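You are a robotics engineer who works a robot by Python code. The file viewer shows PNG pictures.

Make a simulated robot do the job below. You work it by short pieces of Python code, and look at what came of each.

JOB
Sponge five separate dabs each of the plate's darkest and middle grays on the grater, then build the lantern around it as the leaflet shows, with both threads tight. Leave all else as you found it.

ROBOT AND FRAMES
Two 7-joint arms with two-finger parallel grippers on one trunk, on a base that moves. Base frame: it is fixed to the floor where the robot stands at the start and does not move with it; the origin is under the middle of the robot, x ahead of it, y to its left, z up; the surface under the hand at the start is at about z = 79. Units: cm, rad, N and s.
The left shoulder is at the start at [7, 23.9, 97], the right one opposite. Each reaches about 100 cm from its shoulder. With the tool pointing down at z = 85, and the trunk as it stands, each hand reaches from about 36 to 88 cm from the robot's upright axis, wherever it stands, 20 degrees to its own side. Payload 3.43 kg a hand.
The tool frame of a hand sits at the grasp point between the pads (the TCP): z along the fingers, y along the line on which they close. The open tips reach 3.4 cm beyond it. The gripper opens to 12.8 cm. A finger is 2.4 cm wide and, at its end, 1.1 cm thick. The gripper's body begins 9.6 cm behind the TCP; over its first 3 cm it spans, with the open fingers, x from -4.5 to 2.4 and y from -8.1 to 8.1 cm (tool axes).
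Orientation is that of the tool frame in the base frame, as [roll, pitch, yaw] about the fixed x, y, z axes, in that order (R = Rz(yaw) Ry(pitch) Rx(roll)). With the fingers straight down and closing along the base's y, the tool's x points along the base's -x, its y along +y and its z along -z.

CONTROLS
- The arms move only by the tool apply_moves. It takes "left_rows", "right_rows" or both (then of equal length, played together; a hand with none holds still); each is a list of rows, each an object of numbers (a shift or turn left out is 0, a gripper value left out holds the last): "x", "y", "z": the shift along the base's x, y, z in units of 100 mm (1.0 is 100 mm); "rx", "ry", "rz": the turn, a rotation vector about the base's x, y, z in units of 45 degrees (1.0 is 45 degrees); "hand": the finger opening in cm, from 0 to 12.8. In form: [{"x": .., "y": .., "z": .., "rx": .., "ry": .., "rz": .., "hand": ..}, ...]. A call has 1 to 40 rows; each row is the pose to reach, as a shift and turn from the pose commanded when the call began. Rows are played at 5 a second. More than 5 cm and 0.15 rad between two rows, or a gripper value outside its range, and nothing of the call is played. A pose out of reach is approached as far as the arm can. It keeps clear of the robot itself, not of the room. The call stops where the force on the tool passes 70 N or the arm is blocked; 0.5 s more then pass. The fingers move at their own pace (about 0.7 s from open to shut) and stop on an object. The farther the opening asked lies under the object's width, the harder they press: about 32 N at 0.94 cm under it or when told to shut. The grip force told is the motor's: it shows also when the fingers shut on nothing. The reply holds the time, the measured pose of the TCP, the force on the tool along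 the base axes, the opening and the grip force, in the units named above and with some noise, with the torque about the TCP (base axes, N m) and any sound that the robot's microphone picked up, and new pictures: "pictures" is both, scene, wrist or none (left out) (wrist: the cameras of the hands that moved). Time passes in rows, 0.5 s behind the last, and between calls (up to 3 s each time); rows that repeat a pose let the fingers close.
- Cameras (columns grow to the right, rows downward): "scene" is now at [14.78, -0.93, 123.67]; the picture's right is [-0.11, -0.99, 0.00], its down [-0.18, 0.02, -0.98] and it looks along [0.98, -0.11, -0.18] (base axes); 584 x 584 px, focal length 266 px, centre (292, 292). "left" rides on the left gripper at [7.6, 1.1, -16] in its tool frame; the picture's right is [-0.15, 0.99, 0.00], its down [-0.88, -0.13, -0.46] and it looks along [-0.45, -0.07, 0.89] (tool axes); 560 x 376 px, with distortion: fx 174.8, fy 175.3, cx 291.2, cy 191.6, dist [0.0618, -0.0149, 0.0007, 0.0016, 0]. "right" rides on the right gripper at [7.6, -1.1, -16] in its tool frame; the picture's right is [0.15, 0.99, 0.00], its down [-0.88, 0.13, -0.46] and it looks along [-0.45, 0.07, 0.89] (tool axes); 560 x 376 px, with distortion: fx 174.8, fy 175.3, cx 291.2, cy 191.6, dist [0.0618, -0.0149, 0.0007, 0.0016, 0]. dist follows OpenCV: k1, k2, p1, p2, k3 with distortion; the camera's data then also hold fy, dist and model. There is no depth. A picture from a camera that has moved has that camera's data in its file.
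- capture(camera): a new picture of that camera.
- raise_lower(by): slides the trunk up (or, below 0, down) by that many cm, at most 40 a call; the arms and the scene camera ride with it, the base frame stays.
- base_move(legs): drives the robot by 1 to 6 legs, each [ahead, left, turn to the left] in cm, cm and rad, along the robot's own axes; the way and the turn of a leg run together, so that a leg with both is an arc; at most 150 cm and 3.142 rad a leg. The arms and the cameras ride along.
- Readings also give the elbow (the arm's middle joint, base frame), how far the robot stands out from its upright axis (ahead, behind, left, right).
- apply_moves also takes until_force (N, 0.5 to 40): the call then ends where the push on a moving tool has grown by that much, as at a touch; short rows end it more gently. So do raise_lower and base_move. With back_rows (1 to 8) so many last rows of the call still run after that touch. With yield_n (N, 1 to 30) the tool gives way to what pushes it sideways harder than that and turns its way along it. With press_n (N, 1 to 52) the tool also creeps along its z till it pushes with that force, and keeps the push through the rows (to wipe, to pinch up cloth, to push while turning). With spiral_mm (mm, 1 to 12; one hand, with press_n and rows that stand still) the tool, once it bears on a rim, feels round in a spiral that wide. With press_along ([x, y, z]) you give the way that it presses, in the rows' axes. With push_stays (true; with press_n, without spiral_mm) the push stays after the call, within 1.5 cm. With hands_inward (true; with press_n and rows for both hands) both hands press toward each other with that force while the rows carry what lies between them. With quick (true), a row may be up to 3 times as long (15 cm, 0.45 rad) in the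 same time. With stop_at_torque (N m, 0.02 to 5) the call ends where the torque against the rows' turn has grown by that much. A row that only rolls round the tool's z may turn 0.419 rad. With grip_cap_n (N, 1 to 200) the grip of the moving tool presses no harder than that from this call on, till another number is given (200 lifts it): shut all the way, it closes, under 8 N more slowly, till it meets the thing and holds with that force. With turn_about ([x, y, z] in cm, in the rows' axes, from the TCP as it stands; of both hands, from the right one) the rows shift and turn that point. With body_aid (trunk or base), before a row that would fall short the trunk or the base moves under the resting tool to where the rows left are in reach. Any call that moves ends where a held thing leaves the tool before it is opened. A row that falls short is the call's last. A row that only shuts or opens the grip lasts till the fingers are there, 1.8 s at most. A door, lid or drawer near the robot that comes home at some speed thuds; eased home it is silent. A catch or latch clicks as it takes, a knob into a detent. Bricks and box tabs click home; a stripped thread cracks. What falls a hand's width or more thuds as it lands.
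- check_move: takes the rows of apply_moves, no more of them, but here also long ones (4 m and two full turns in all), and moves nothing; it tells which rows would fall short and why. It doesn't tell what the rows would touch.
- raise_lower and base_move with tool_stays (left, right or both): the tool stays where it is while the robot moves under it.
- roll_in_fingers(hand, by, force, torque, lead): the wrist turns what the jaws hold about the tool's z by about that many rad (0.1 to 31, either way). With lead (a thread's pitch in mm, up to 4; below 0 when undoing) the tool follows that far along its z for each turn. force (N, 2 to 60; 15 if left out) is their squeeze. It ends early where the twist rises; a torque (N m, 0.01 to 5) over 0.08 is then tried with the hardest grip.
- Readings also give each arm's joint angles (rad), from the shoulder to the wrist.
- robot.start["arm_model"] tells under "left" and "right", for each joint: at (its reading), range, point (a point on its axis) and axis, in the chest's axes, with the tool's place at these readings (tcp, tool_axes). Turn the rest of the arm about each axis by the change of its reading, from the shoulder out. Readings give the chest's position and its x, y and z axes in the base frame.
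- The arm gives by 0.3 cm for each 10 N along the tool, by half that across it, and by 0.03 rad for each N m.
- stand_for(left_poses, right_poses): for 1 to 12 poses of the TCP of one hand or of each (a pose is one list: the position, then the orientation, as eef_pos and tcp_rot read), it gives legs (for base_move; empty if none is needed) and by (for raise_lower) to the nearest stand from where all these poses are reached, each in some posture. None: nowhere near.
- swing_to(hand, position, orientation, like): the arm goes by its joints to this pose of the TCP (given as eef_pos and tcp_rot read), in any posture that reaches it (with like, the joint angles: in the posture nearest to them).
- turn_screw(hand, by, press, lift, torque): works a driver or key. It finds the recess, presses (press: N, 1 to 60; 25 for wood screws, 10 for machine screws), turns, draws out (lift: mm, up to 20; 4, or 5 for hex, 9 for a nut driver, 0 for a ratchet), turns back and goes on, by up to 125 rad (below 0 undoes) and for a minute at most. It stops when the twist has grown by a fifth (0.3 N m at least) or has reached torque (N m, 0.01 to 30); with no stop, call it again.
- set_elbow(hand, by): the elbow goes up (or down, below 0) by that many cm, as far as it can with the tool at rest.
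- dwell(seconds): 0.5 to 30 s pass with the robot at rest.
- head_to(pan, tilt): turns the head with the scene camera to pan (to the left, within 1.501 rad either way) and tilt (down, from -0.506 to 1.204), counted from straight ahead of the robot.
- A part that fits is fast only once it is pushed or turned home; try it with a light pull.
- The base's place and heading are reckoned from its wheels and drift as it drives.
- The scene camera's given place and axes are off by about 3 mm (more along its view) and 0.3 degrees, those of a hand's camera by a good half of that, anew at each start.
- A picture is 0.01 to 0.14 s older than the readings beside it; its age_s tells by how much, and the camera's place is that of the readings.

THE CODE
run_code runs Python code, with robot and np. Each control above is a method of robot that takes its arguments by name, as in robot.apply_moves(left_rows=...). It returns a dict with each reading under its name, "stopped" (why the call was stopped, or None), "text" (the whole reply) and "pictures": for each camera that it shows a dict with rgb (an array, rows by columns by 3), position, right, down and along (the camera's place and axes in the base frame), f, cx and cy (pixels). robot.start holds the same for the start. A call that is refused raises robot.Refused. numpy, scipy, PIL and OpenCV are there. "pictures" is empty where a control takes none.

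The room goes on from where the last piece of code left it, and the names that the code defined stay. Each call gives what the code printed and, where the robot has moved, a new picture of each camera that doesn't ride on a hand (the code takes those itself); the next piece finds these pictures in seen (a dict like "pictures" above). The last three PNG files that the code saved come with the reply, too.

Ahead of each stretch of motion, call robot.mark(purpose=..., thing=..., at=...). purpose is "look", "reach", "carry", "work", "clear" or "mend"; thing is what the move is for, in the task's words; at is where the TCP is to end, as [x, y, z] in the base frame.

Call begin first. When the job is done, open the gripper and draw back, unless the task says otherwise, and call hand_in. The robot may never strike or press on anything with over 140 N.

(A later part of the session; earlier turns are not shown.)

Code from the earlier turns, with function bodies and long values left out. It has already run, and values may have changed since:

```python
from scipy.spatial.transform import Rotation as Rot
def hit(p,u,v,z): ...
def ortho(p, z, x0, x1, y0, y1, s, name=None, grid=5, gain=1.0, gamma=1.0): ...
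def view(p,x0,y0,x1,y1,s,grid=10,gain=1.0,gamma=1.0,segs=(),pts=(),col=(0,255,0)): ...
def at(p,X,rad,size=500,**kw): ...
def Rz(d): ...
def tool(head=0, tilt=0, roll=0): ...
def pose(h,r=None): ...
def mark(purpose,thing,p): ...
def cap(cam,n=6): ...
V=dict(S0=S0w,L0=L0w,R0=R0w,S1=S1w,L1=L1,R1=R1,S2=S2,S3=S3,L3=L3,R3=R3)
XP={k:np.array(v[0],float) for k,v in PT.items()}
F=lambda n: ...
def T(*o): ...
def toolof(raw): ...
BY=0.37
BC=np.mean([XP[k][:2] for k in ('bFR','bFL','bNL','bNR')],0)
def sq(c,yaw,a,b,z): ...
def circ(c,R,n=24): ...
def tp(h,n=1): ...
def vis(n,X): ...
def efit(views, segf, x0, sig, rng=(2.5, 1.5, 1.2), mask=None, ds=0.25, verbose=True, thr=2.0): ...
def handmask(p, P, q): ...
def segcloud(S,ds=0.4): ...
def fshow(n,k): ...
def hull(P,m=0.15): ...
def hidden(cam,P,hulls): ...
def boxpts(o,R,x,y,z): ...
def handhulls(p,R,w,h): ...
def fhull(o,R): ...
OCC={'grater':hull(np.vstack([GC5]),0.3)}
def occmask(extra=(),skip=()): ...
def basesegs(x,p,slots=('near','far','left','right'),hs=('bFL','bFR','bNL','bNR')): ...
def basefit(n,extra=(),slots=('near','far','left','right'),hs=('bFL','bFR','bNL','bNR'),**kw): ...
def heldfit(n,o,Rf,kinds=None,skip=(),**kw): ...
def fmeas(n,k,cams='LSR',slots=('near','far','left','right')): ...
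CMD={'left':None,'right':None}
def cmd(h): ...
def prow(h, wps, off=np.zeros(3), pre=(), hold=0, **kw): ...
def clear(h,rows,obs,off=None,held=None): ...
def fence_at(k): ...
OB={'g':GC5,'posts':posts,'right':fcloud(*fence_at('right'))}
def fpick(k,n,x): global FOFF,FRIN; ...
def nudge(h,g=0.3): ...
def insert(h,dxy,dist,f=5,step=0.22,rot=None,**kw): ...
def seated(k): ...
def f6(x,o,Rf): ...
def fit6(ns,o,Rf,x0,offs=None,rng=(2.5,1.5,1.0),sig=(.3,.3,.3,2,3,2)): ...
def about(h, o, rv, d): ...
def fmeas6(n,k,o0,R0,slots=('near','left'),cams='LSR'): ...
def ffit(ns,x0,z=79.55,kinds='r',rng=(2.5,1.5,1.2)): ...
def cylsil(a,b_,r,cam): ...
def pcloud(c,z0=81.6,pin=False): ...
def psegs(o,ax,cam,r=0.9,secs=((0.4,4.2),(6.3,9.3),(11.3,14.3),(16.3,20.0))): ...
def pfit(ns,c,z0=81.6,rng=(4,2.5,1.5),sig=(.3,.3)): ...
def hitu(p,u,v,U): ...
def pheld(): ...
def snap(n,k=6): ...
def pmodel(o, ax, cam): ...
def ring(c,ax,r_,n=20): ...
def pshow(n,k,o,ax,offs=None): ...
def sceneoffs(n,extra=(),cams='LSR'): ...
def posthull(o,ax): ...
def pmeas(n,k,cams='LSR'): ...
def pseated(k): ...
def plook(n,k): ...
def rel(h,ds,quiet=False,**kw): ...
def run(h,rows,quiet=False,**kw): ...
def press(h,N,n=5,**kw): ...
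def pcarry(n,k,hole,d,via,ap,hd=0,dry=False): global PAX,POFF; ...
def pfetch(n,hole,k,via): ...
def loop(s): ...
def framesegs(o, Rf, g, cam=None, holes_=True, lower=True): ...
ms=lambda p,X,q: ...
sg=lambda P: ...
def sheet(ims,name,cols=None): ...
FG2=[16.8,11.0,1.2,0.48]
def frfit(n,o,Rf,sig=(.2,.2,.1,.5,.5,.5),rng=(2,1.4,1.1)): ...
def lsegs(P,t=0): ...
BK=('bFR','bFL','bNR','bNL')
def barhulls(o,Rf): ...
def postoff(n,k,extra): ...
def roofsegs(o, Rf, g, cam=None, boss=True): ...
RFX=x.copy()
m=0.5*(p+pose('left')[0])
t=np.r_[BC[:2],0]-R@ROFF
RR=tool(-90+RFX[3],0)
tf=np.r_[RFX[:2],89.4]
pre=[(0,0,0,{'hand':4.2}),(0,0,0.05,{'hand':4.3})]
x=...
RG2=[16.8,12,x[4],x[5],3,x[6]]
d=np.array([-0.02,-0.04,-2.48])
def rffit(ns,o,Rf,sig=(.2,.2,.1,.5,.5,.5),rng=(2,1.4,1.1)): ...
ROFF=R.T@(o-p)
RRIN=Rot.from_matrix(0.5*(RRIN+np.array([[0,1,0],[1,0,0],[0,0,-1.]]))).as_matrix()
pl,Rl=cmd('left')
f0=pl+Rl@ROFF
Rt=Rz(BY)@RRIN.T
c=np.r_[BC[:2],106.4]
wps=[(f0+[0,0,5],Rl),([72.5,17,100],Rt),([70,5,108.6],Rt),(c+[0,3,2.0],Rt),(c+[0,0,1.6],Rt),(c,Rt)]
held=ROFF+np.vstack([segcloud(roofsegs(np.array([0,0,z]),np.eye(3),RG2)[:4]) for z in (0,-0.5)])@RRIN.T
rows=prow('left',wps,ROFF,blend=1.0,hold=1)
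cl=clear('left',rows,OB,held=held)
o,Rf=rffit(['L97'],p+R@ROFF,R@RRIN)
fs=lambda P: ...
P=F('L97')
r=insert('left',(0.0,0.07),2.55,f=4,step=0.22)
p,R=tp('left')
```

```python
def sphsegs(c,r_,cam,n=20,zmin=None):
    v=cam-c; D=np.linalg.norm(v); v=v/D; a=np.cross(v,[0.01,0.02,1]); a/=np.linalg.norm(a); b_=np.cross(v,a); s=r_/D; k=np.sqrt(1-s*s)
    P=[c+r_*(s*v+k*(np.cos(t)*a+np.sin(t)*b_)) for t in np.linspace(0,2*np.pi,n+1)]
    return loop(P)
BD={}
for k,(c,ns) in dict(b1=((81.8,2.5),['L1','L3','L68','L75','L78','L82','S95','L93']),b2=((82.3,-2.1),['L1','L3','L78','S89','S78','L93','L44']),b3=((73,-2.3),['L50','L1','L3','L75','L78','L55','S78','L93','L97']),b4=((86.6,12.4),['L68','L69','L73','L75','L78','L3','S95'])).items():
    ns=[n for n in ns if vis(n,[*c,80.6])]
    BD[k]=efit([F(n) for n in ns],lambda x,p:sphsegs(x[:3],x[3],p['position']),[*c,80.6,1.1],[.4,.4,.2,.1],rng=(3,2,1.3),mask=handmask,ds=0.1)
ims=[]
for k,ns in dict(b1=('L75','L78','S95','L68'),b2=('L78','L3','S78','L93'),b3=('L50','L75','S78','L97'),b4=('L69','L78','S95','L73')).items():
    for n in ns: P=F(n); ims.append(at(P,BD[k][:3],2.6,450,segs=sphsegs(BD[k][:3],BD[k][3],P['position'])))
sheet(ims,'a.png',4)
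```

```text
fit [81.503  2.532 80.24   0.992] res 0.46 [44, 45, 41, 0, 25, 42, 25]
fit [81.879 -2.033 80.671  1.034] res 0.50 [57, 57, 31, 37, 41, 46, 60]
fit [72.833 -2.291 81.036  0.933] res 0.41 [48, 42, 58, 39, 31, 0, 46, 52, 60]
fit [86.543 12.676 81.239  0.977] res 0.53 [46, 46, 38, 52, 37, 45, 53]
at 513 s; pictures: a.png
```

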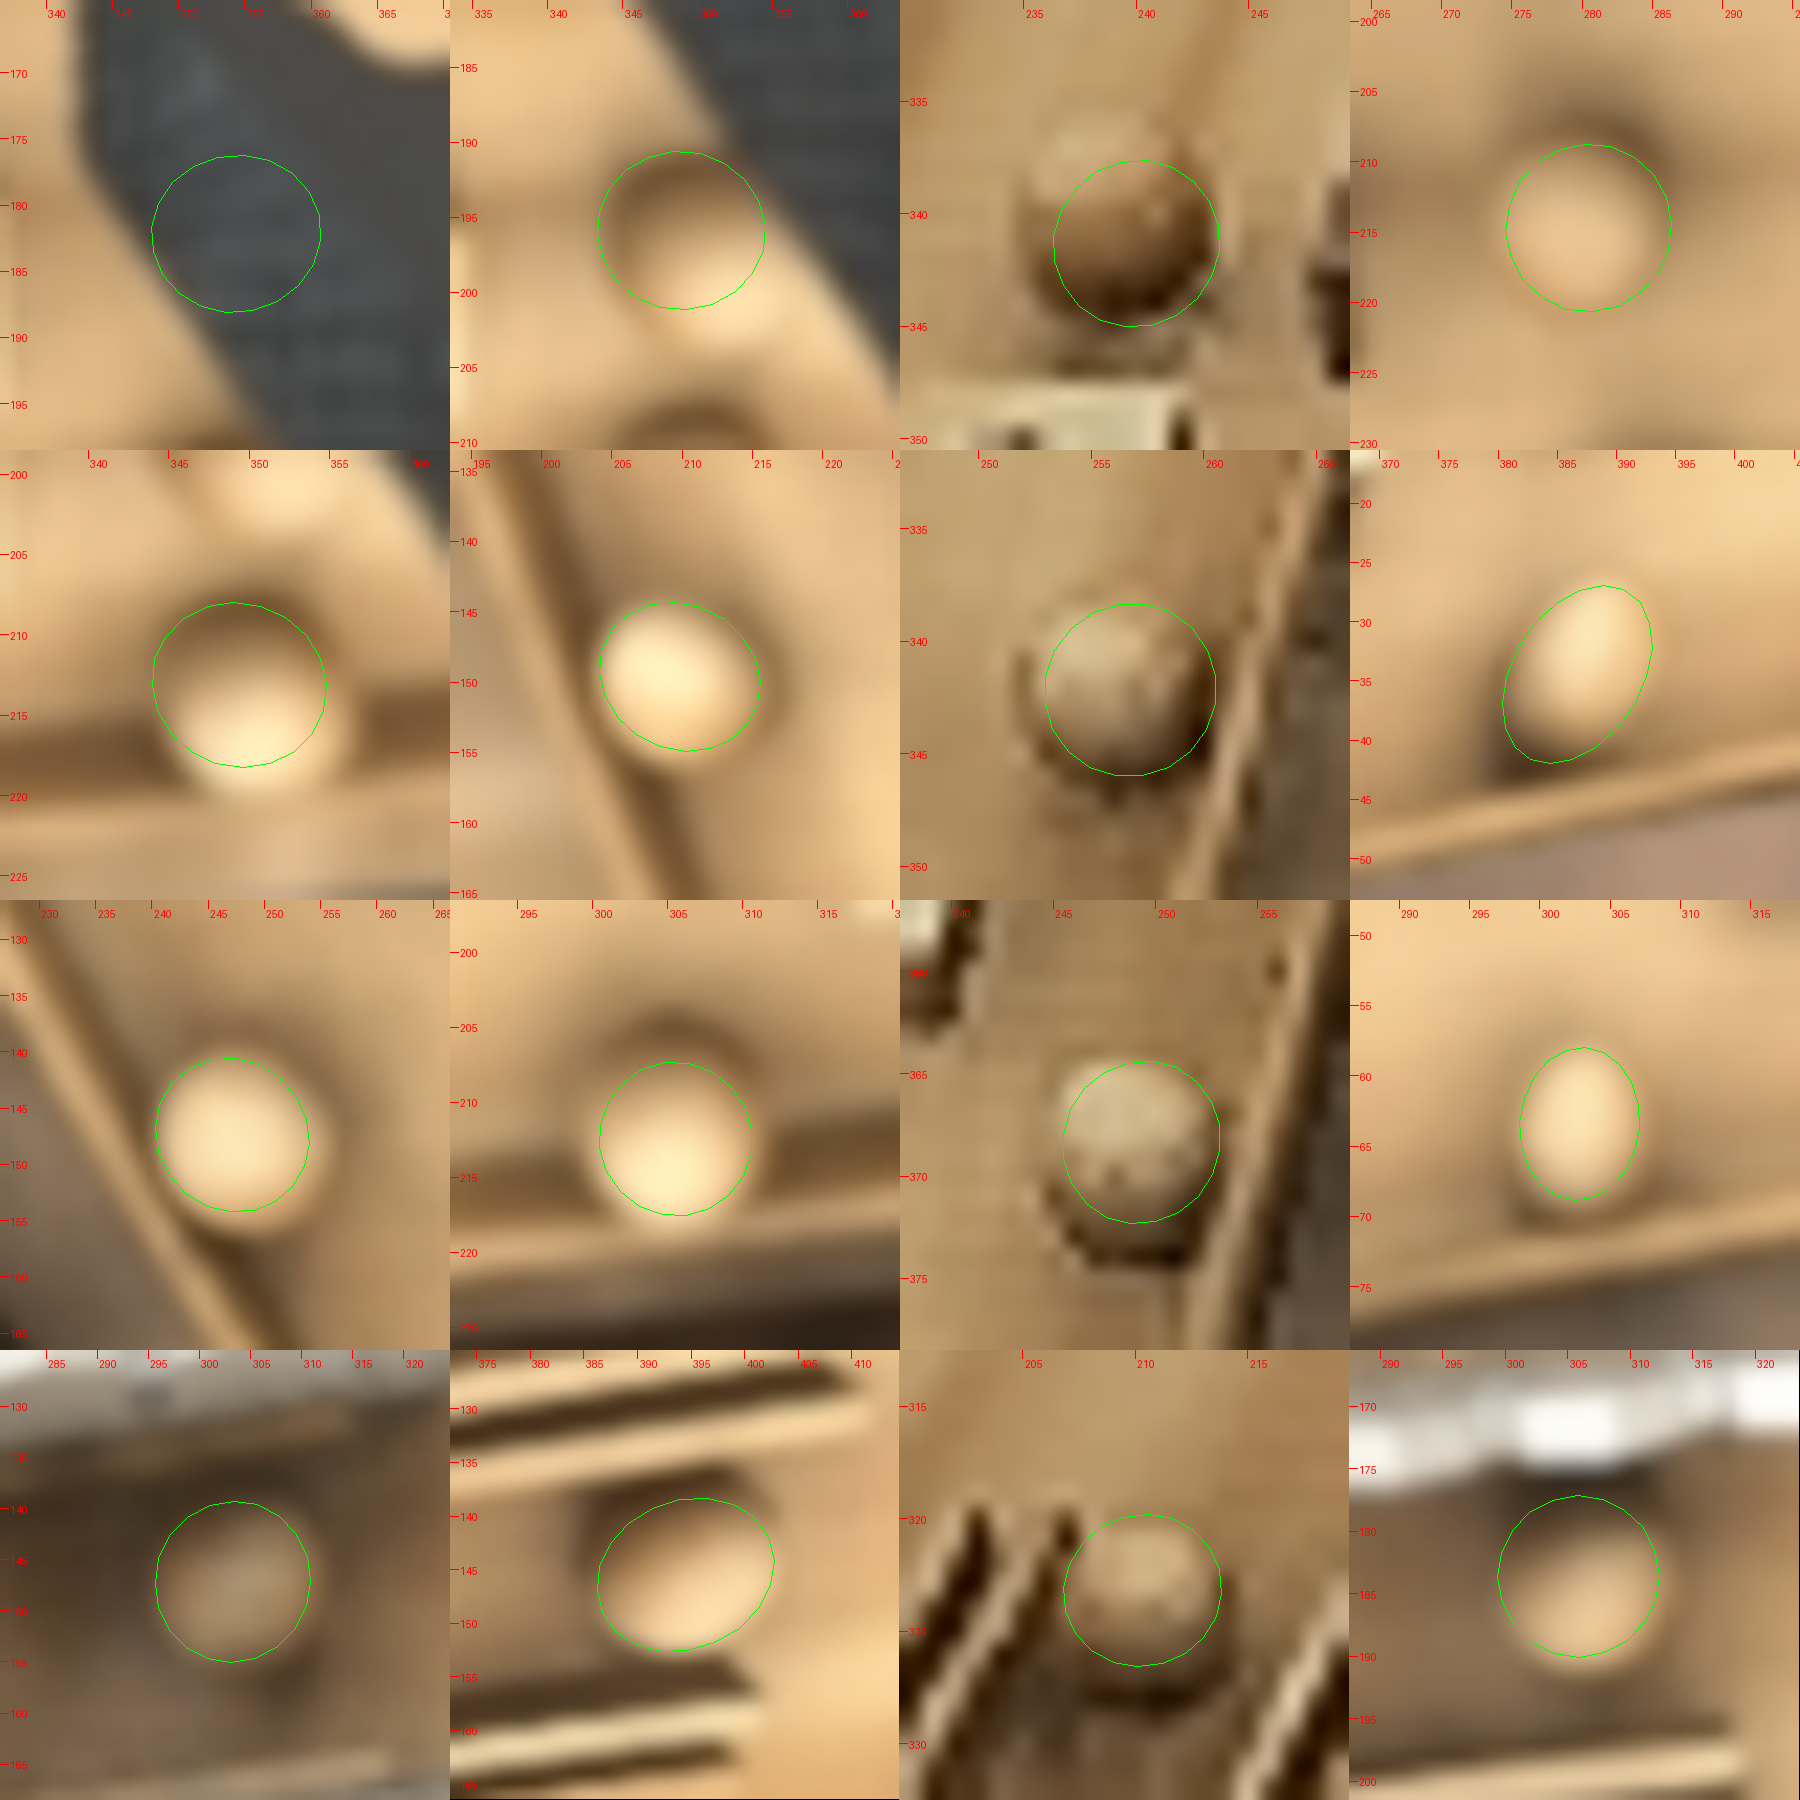

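```python
print('b1',T(('L78',350.3,197.2),('S95',239.1,340.3),('L68',279.9,214.6)))
print('b2',T(('L78',350.2,213.8),('L3',209.5,150),('S78',256.2,342.3),('L93',386.5,34.5)))
print('b3',T(('L50',247.4,148.5),('L75',305.3,212.6),('S78',249.0,368.7),('L97',302.7,63.7)))
print('b4',T(('L69',303.8,147.5),('L78',394,145),('S95',210.2,323.5),('L73',306.3,184.3)))
# wall: top edges seen from several cameras
sheet([ortho(F(n),81.2,66,92,-8,6,28,grid=2) for n in ('L50','L93','L97','S78')],'a.png',4)
KN=np.array([85.7,27,81.5])
sheet([at(F(n),KN,3.2,450,gain=1.3) for n in ('L50','L68','L73','L91','L95','L3','S93','L1')],'b.png',4)
```

```text
b1 (array([81.51,  2.71, 80.73]), [[-0.6, -0.2], [0.1, -0.3], [0.2, 0.0]])
b2 (array([81.86, -2.  , 80.81]), [[-0.7, -0.2], [0.2, -0.3], [0.4, -0.5], [0.4, -0.3]])
b3 (array([72.83, -2.3 , 81.04]), [[-0.3, -1.1], [0.2, -0.1], [0.3, -0.3], [0.1, -0.1]])
b4 (array([86.58, 12.65, 81.11]), [[-0.3, -0.1], [0.1, 0.3], [0.4, -0.1], [-0.2, -0.7]])
at 513 s; pictures: a.png, b.png
```

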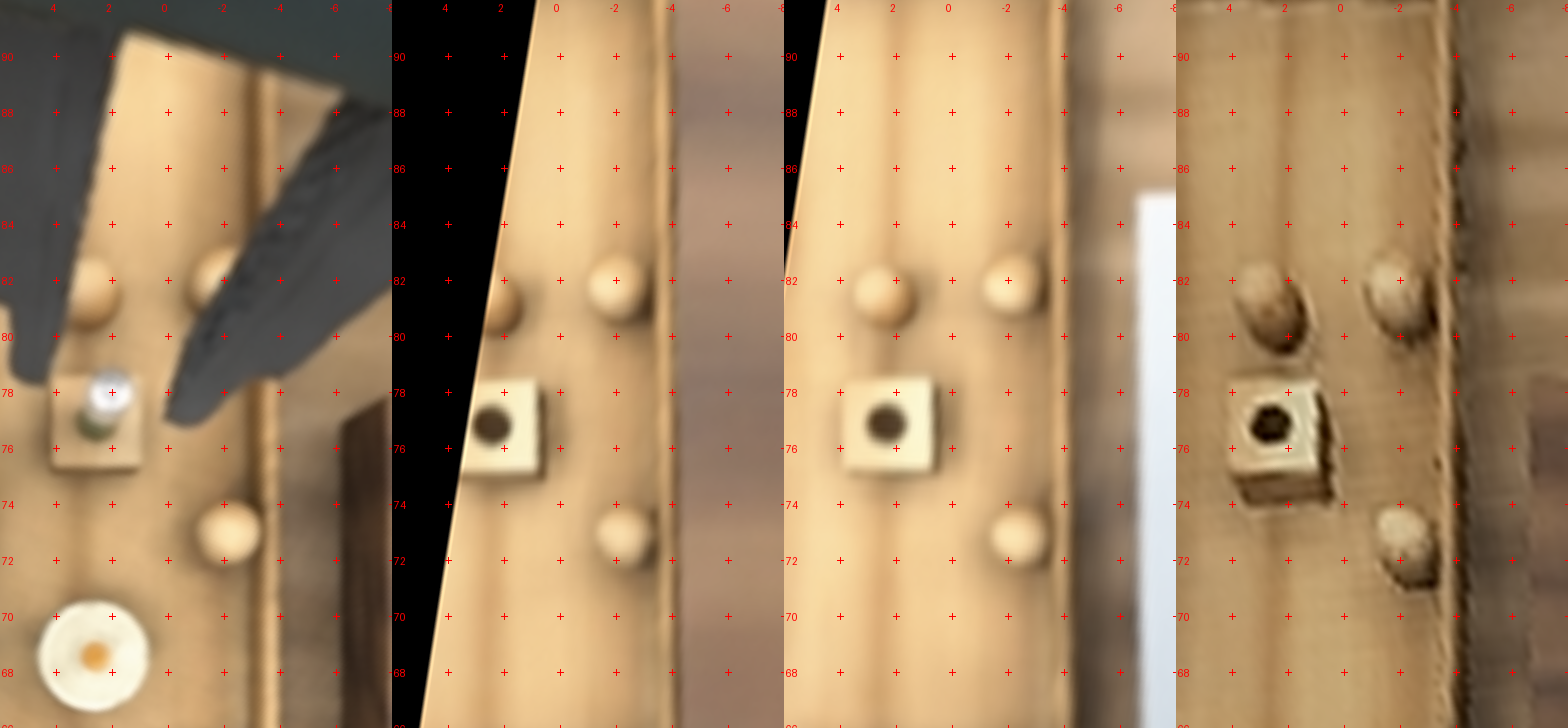

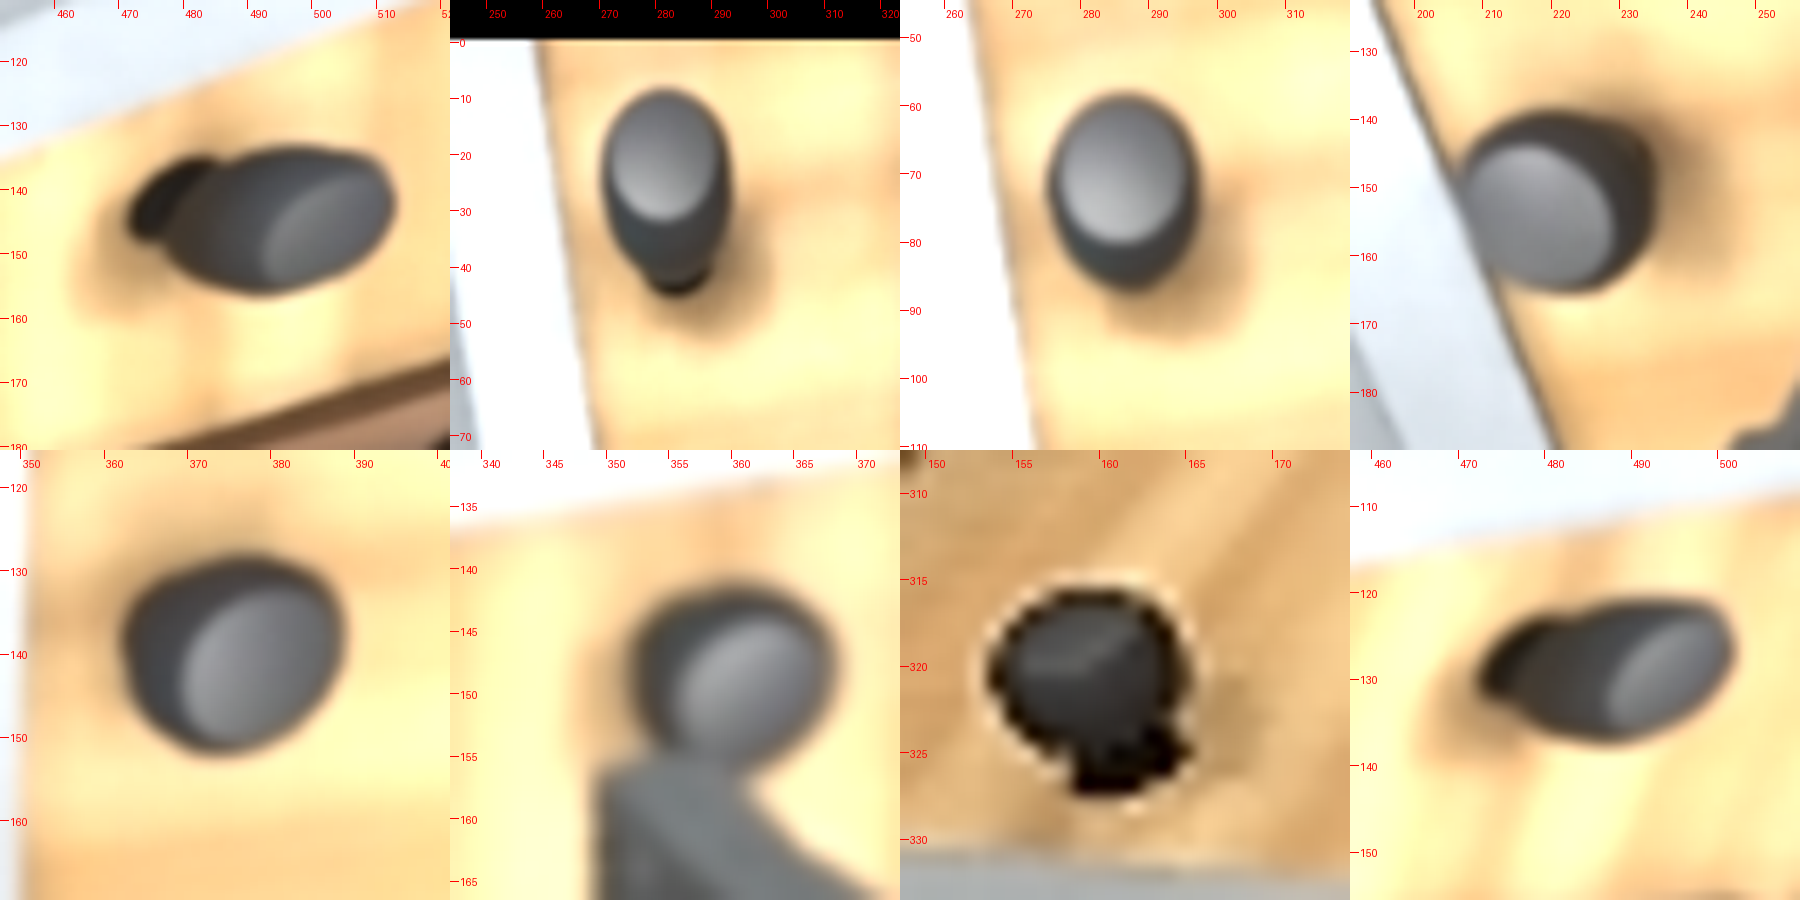

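```python
BD=dict(b1=np.array([81.5,2.65,80.9]),b2=np.array([81.85,-2.05,80.9]),b3=np.array([72.83,-2.3,80.9]),b4=np.array([86.58,12.62,80.9]))
C0=np.r_[BC[:2],104.22]
OB['roof']=np.vstack([segcloud([[C0+Rz(BY)@q for q in sq([0,0],0,a,a,z)]],0.3) for a,z in [(16.8,0),(14,0),(11.2,0),(9.3,.75),(7.3,1.55),(5.3,2.3),(3.4,3.1),(3.4,4.1),(3.4,5.0),(0.6,5.5),(0.6,6.1)]])
def dense_hand(p,R,w,h,_f=dense_hand):
    ex=np.array([[x,y,z] for x in (-5,-7) for y in (-3,0,3) for z in (-12.5,-15,-18,-21)])
    return np.vstack([_f(p,R,w,h),p+ex@R.T])
p,R=tp('left'); m=0.5*(p+pose('left')[0]); CMD['left']=(m,R); pl,Rl=CMD['left']
RB=tool(-90,15); ZB=2.65
tf=BD['b1']+[0,0,2.0]-RB@[0,0,ZB]
pre=[(0,0,0,{'hand':4.6}),(0,0,0.05,{'hand':4.7})]
wps=[(pl+[0,0,4.2],Rl,4.7),([73,-2,113.5],tool(-90,8),4.2),([80,5,100],RB,3.9),(tf+[0,0,3],RB,3.9),(tf,RB,3.9)]
rows=prow('left',wps,pre=pre,blend=1.3,hold=1); cl=clear('left',rows[1:],OB); print(len(rows),cl)
assert min(v[0] for k,v in cl.items() if k!='roof')>1.5 and cl['roof'][0]>0.4
mark('reach','bead',tf-[0,0,2])
r=run('left',rows); nudge('left'); snap('99')
p,R=toolof(V['L99']); print(p,CMD['left'][0]); P=F('L99')
sheet([at(P,BD['b1'],3,700,segs=sphsegs(BD['b1'],1.15,P['position']),pts=[BD['b1']]),at(P,BD['b2'],3,700,segs=sphsegs(BD['b2'],1.15,P['position']),pts=[BD['b2']])],'a.png')
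sheet([view(F('S99'),235,250,380,400,6,gain=1.2,segs=roofsegs(C0,Rz(BY),RG2)+[circ(XP[j]+[0,0,22.8],0.37) for j in BK])],'b.png')
```

```text
20 {'g': [7.5, 1], 'right': [21.1, 1], 'far': [12.7, 17], 'near': [19.2, 18], 'left': [11.4, 17], 'bFR': [6.7, 1], 'bFL': [5.5, 5], 'bNR': [6.7, 1], 'bNL': [6.7, 1], 'frame': [4.8, 1], 'roof': [0.6, 1]}
left t 518.1 p [81.51  3.34 85.4 ] z [-0.003 -0.259 -0.966] xhead -89.8 F [-0.1  0.3 -0.3]  M [0.01 0.02 0.01] w 3.92 g 0.1 elb [ 57.  33. 112.] q [ 1.6   0.8  -1.7   1.68  1.75 -1.26 -0.73]
[81.58   3.252 85.571] [81.513  3.324 85.467]
at 518 s; pictures: scene, a.png, b.png
```

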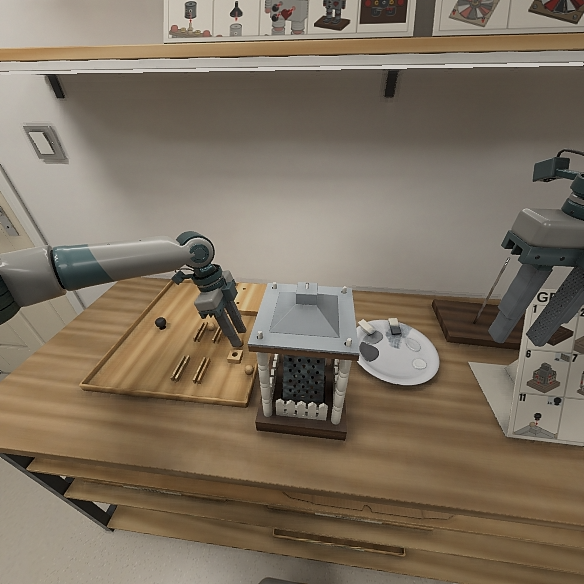

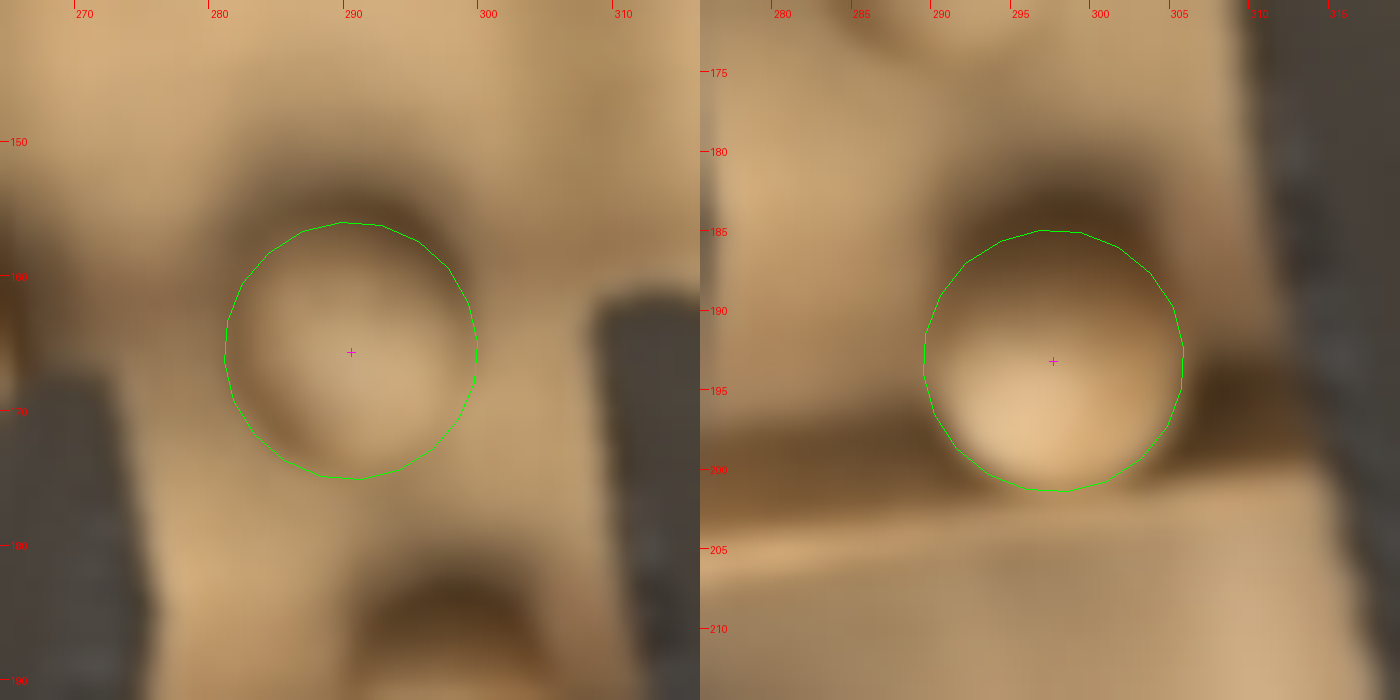

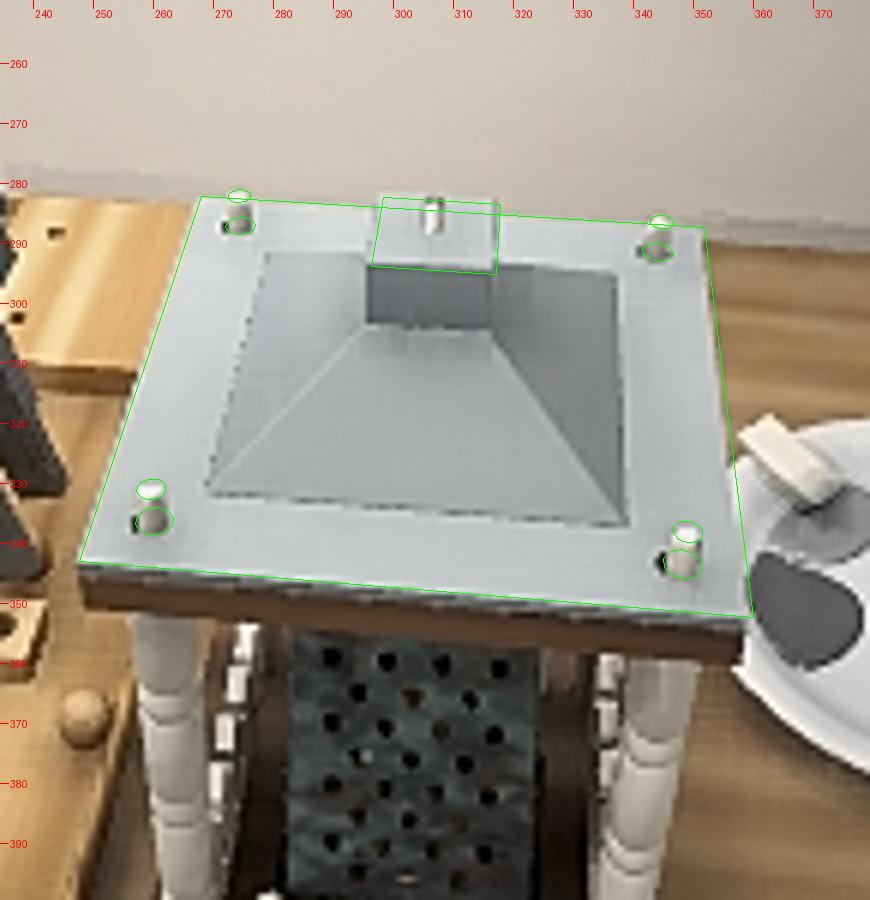

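```python
def bgrip(n,d):
    d=np.array(d)
    r=rel('left',[(d[0]*.7,d[1]*.7,d[2]*.4),(d[0],d[1],d[2]*.85),(*d,{'hand':3.2}),(*d,{'hand':2.7}),(*d,{'hand':0}),(*d,),(*d,),(*d,)]); nudge('left')
    V['L'+n]=cap('left',4); assert 1.9<r['left_width']<2.5
    return r
def bcarry(n,hole,BOFF,via):
    pl,Rl=cmd('left'); f0=pl+Rl@BOFF
    c=np.r_[XP[hole][:2],105.4+1.35+0.45]
    wps=[(f0+[0,0.5,5],Rl)]+[(v,RB) for v in via]+[(c+[0,1.5,2.3],RB),(c+[0,0,1.6],RB),(c,RB)]
    held=BOFF+np.array([[a,b_,c_] for a in(-1.1,0,1.1) for b_ in (-1.1,0,1.1) for c_ in (-1.1,0,1.3)])*0.85
    rows=prow('left',wps,BOFF,blend=1.0,hold=1); cl=clear('left',rows,OB,held=held); print(len(rows),cl)
    assert min(min(v[0],v[2]) for v in cl.values())>0.5
    mark('carry','bead',c-RB@BOFF-[0,0,1.7])
    r=run('left',rows); nudge('left'); snap(n); bshow(n,hole,BOFF)
def bshow(n,hole,BOFF,c=None):
    p,R=toolof(V['L'+n]); c=p+R@BOFF if c is None else c; print('bead by hand',c.round(2),'pin',XP[hole][:2].round(2)); ims=[]
    cams=[k for k in 'LSR' if vis(k+n,c)]
    for s in (1,0):
        for cam in cams:
            P=F(cam+n); t=XP[hole]
            sg=sphsegs(c,1.15,P['position'])+[circ(t+[0,0,22.8],.39),circ(t+[0,0,21.62],.39)]+cylsil(t+[0,0,21.62],t+[0,0,22.8],.39,P['position'])
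            ims.append(at(P,np.r_[t[:2],106],3,600,segs=sg if s else [],gain=1.2 if cam=='S' else 1))
    sheet(ims,'a.png',len(cams))
r=bgrip('100',[-0.04,0.04,-2.05])
P=F('L100'); p,R=toolof(V['L100']); BOFF=np.array([0,0,ZB]); print(R.T@(BD['b1']-p))
at(P,p+R@BOFF,3,600,segs=sphsegs(p+R@BOFF,1.15,P['position'])).save('b.png')
bcarry('101','bFR',BOFF,[[82,0,102],[81,-10,109.5]])
```

```text
left t 520.6 p [81.56  3.15 83.44] z [ 0.003 -0.256 -0.967] xhead -89.8 F [-0.4 -1.1  0.6] Fm [0.13 0.04 0.03] M [ 0.03  0.   -0.02] w 2.11 g 32.1 elb [ 57.  33. 111.] q [ 1.57  0.8  -1.7   1.68  1.72 -1.24 -0.73]
[ 0.106 -0.073  2.655]
18 {'g': [7.3, 17, 7.9, 17], 'right': [18.4, 17, 18.2, 17], 'far': [12.9, 3, 13.4, 3], 'near': [19.5, 1, 22.0, 17], 'left': [11.9, 3, 12.7, 3], 'bFR': [1.2, 17, 0.5, 17], 'bFL': [3.9, 9, 4.8, 11], 'bNR': [10.7, 17, 12.2, 17], 'bNL': [14.8, 13, 16.4, 13], 'frame': [2.4, 17, 2.2, 17], 'roof': [1.7, 17, 1.7, 17]}
Traceback (most recent call last):
  File "code170", line 27, in <module>
    bcarry('101','bFR',BOFF,[[82,0,102],[81,-10,109.5]])
    ~~~~~~^^^^^^^^^^^^^^^^^^^^^^^^^^^^^^^^^^^^^^^^^^^^^^
  File "code170", line 12, in bcarry
    assert min(min(v[0],v[2]) for v in cl.values())>0.5
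           ^^^^^^^^^^^^^^^^^^^^^^^^^^^^^^^^^^^^^^^^^^^^
AssertionError
at 521 s; pictures: scene, b.png
```

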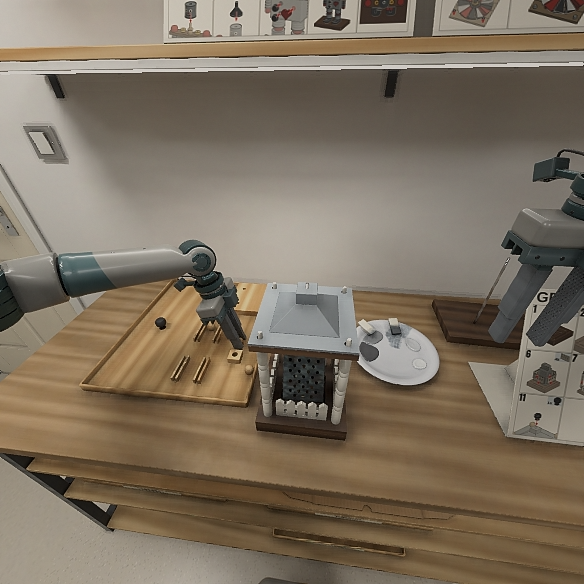

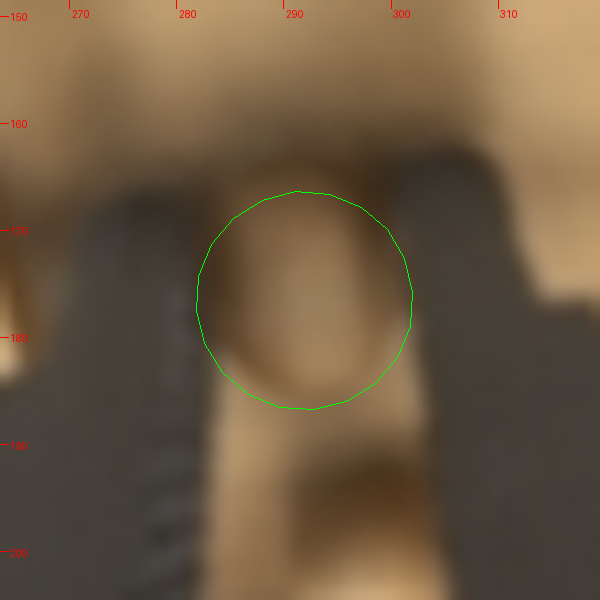

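```python
def bcarry(n,hole,BOFF,via):
    pl,Rl=cmd('left'); f0=pl+Rl@BOFF
    c=np.r_[XP[hole][:2],105.4+1.35+0.45]
    wps=[(f0+[0,0.5,5],Rl)]+[(v,RB) for v in via]+[(c+[0,1.5,2.3],RB),(c+[0,0,1.6],RB),(c,RB)]
    held=BOFF+np.array([[a,b_,c_] for a in(-1.1,0,1.1) for b_ in (-1.1,0,1.1) for c_ in (-1.1,0,1.3)])*0.85
    rows=prow('left',wps,BOFF,blend=1.0,hold=1); cl=clear('left',rows,OB,held=held); print(len(rows),cl)
    assert min(min(v[0],v[2]) for k,v in cl.items() if k!=hole)>1.0 and cl[hole][0]>0.8
    mark('carry','bead',c-RB@BOFF-[0,0,1.7])
    r=run('left',rows); nudge('left'); snap(n); bshow(n,hole,BOFF)
BOFF=np.array([0.1,0,ZB])
bcarry('101','bFR',BOFF,[[79.5,2,101],[76.5,-4,109.6]])
```

```text
18 {'g': [7.3, 16, 7.9, 16], 'right': [18.5, 16, 18.2, 16], 'far': [13.1, 2, 13.7, 3], 'near': [19.6, 1, 22.0, 16], 'left': [11.9, 2, 12.7, 3], 'bFR': [1.2, 16, 0.5, 16], 'bFL': [3.2, 11, 2.9, 11], 'bNR': [10.7, 16, 12.2, 16], 'bNL': [12.2, 11, 13.4, 11], 'frame': [2.5, 16, 2.2, 16], 'roof': [1.8, 16, 1.7, 16]}
left t 525.2 p [ 75.16 -21.93 109.74] z [-0.004 -0.256 -0.967] xhead -89.8 F [0.  0.5 0.3]  M [0.01 0.01 0.  ] w 2.11 g 31.5 elb [ 63.  15. 128.] q [ 1.96  0.34 -1.55  1.63  2.02 -1.44 -0.25]
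bead by hand [ 75.22 -22.52 107.22] pin [ 75.22 -22.75]
at 525 s; pictures: scene, a.png
```

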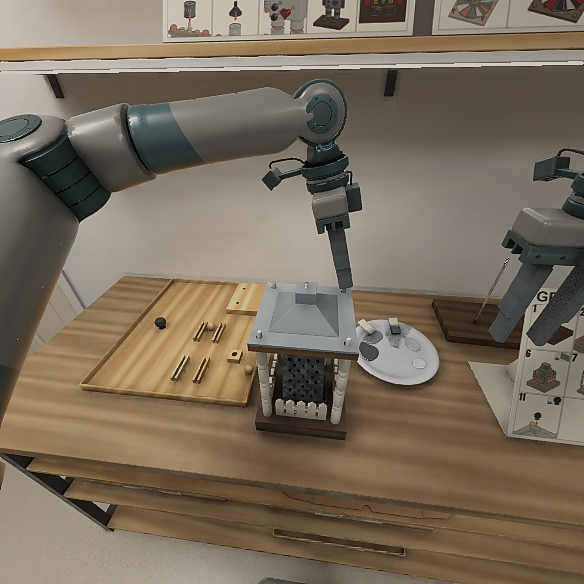

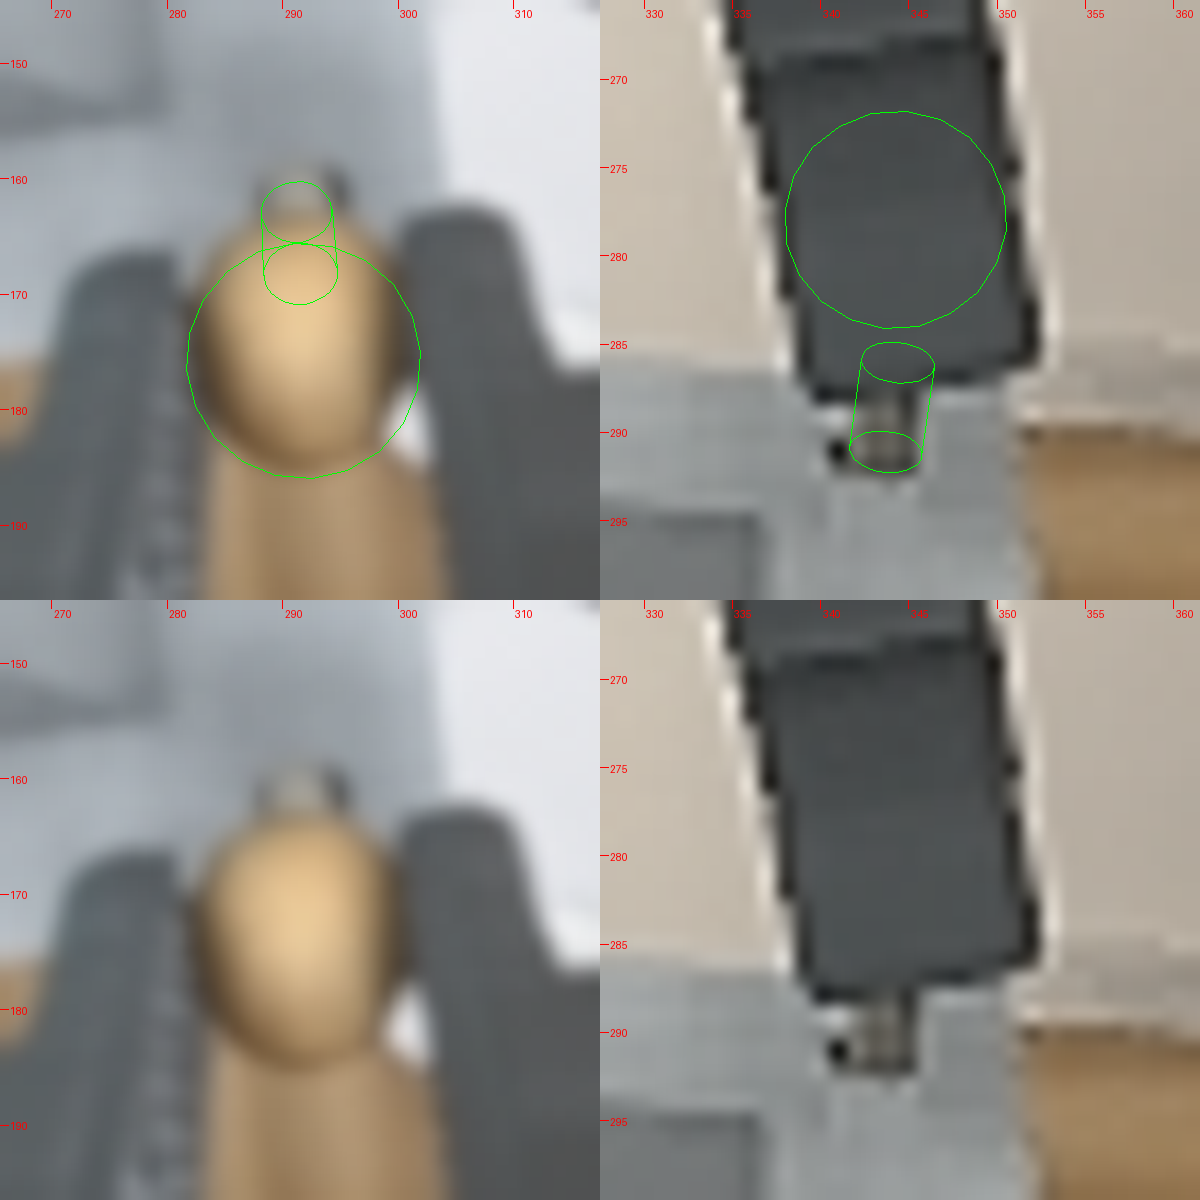

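```python
def fingersegs(p,R,w,s=-1):
    y=s*(w/2+1.1); a=lambda x,z:p+R@[x,y,z]
    return [[a(-1.2,0.8),a(-1.2,3.1)],[a(1.2,0.8),a(1.2,3.1)]]
def bmeas(n,hole,pinpx=None):
    p,R=toolof(V['L'+n]); w=V['L'+n]['left_w']; P=F('S'+n)
    x=efit([P],lambda x,q:fingersegs(p+[0,x[0],0],R@np.diag([x[1],1,1]),w),[0,1],[.2,.1],rng=(2,1.5),ds=0.1)
    print('tool by scene v',round(p[1]+x[0],2))
    return p+[0,x[0],0],R
ps,R=bmeas('101','bFR')
P=F('S101'); print('pin in scene',hitu(P,343.5,290.5,75.22),'pin in L',hit(F('L101'),291.4,161.8,104.22))
p,R=toolof(V['L101']); c=hit(F('L101'),291.5,174.3,p[2]-2.52); print(c,R.T@(c-p),'bead by scene',ps+c-p)
```

```text
fit [-0.019  1.031] res 0.19 [44]
tool by scene v -21.96
pin in scene [ 75.22  -22.698 104.366] pin in L [ 75.269 -22.596 104.22 ]
[ 75.216 -22.253 107.289] [0.342 0.001 2.516] bead by scene [ 75.216 -22.271 107.289]
at 525 s; pictures: none, as the robot has not moved
```

```python
BOFF=np.array([0.32,0,2.53])
ds=[(0.03,-0.33,-z) for z in np.r_[0.0,0.1,np.arange(0.26,2.1,0.16)]]
r=rel('left',ds,until_force=3.5)
snap('102',4); p,R=toolof(V['L102']); bshow('102','bFR',BOFF)
```

```text
left t 527.3 p [ 75.38 -22.5  109.34] z [-0.005 -0.256 -0.967] xhead -89.8 F [0.6 0.2 0.9]  M [ 0.02  0.01 -0.01] w 2.11 g 31.8 elb [ 64.  15. 127.] q [ 1.96  0.33 -1.55  1.62  2.01 -1.44 -0.25]
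  >> ["stopped in row 8 (left hand): the force on the tool changed by as much as was asked; the commanded pose now lies on the row's line, as far along as the tool got"]
bead by hand [ 75.31 -22.82 106.75] pin [ 75.22 -22.75]
at 527 s; pictures: scene, a.png
```

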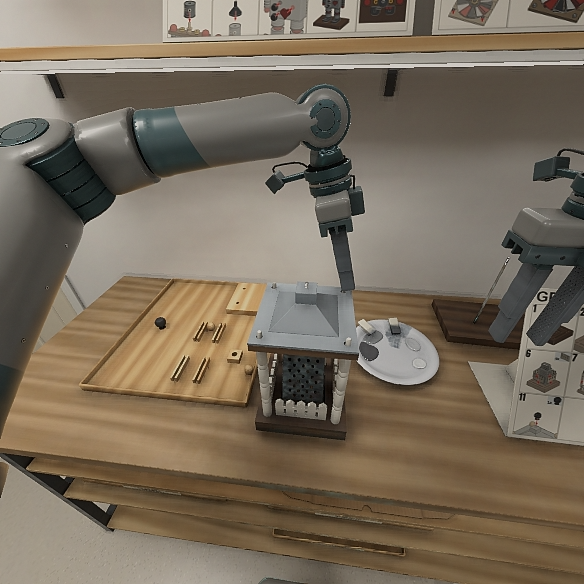

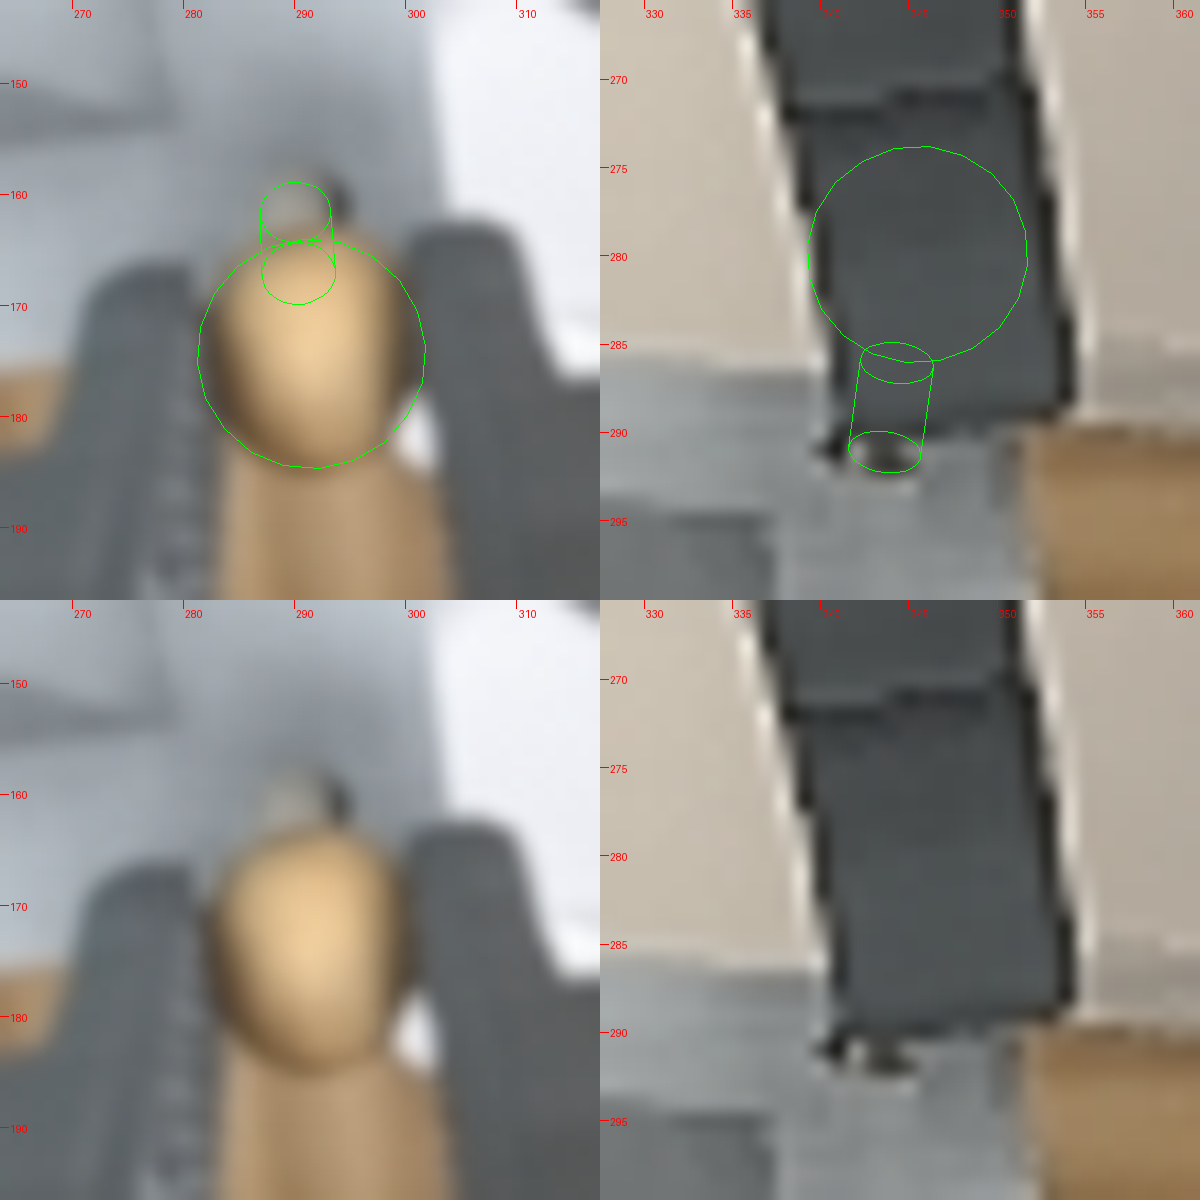

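```python
ds=[(-0.11,0.03,0.08)]*2+[(-0.11,0.03,-z) for z in np.arange(0.05,1.65,0.15)]
r=rel('left',ds,until_force=3.5)
snap('103',4); p,R=toolof(V['L103']); bshow('103','bFR',BOFF)
```

```text
left t 529.1 p [ 75.1  -22.37 109.36] z [-0.005 -0.256 -0.967] xhead -89.8 F [-0.5 -0.5  0.7]  M [ 0.01 -0.01  0.04] w 2.11 g 32.0 elb [ 63.  15. 127.] q [ 1.95  0.33 -1.55  1.63  2.01 -1.44 -0.24]
  >> ["stopped in row 6 (left hand): the force on the tool changed by as much as was asked; the commanded pose now lies on the row's line, as far along as the tool got"]
bead by hand [ 75.21 -22.84 106.7 ] pin [ 75.22 -22.75]
at 529 s; pictures: scene, a.png
```

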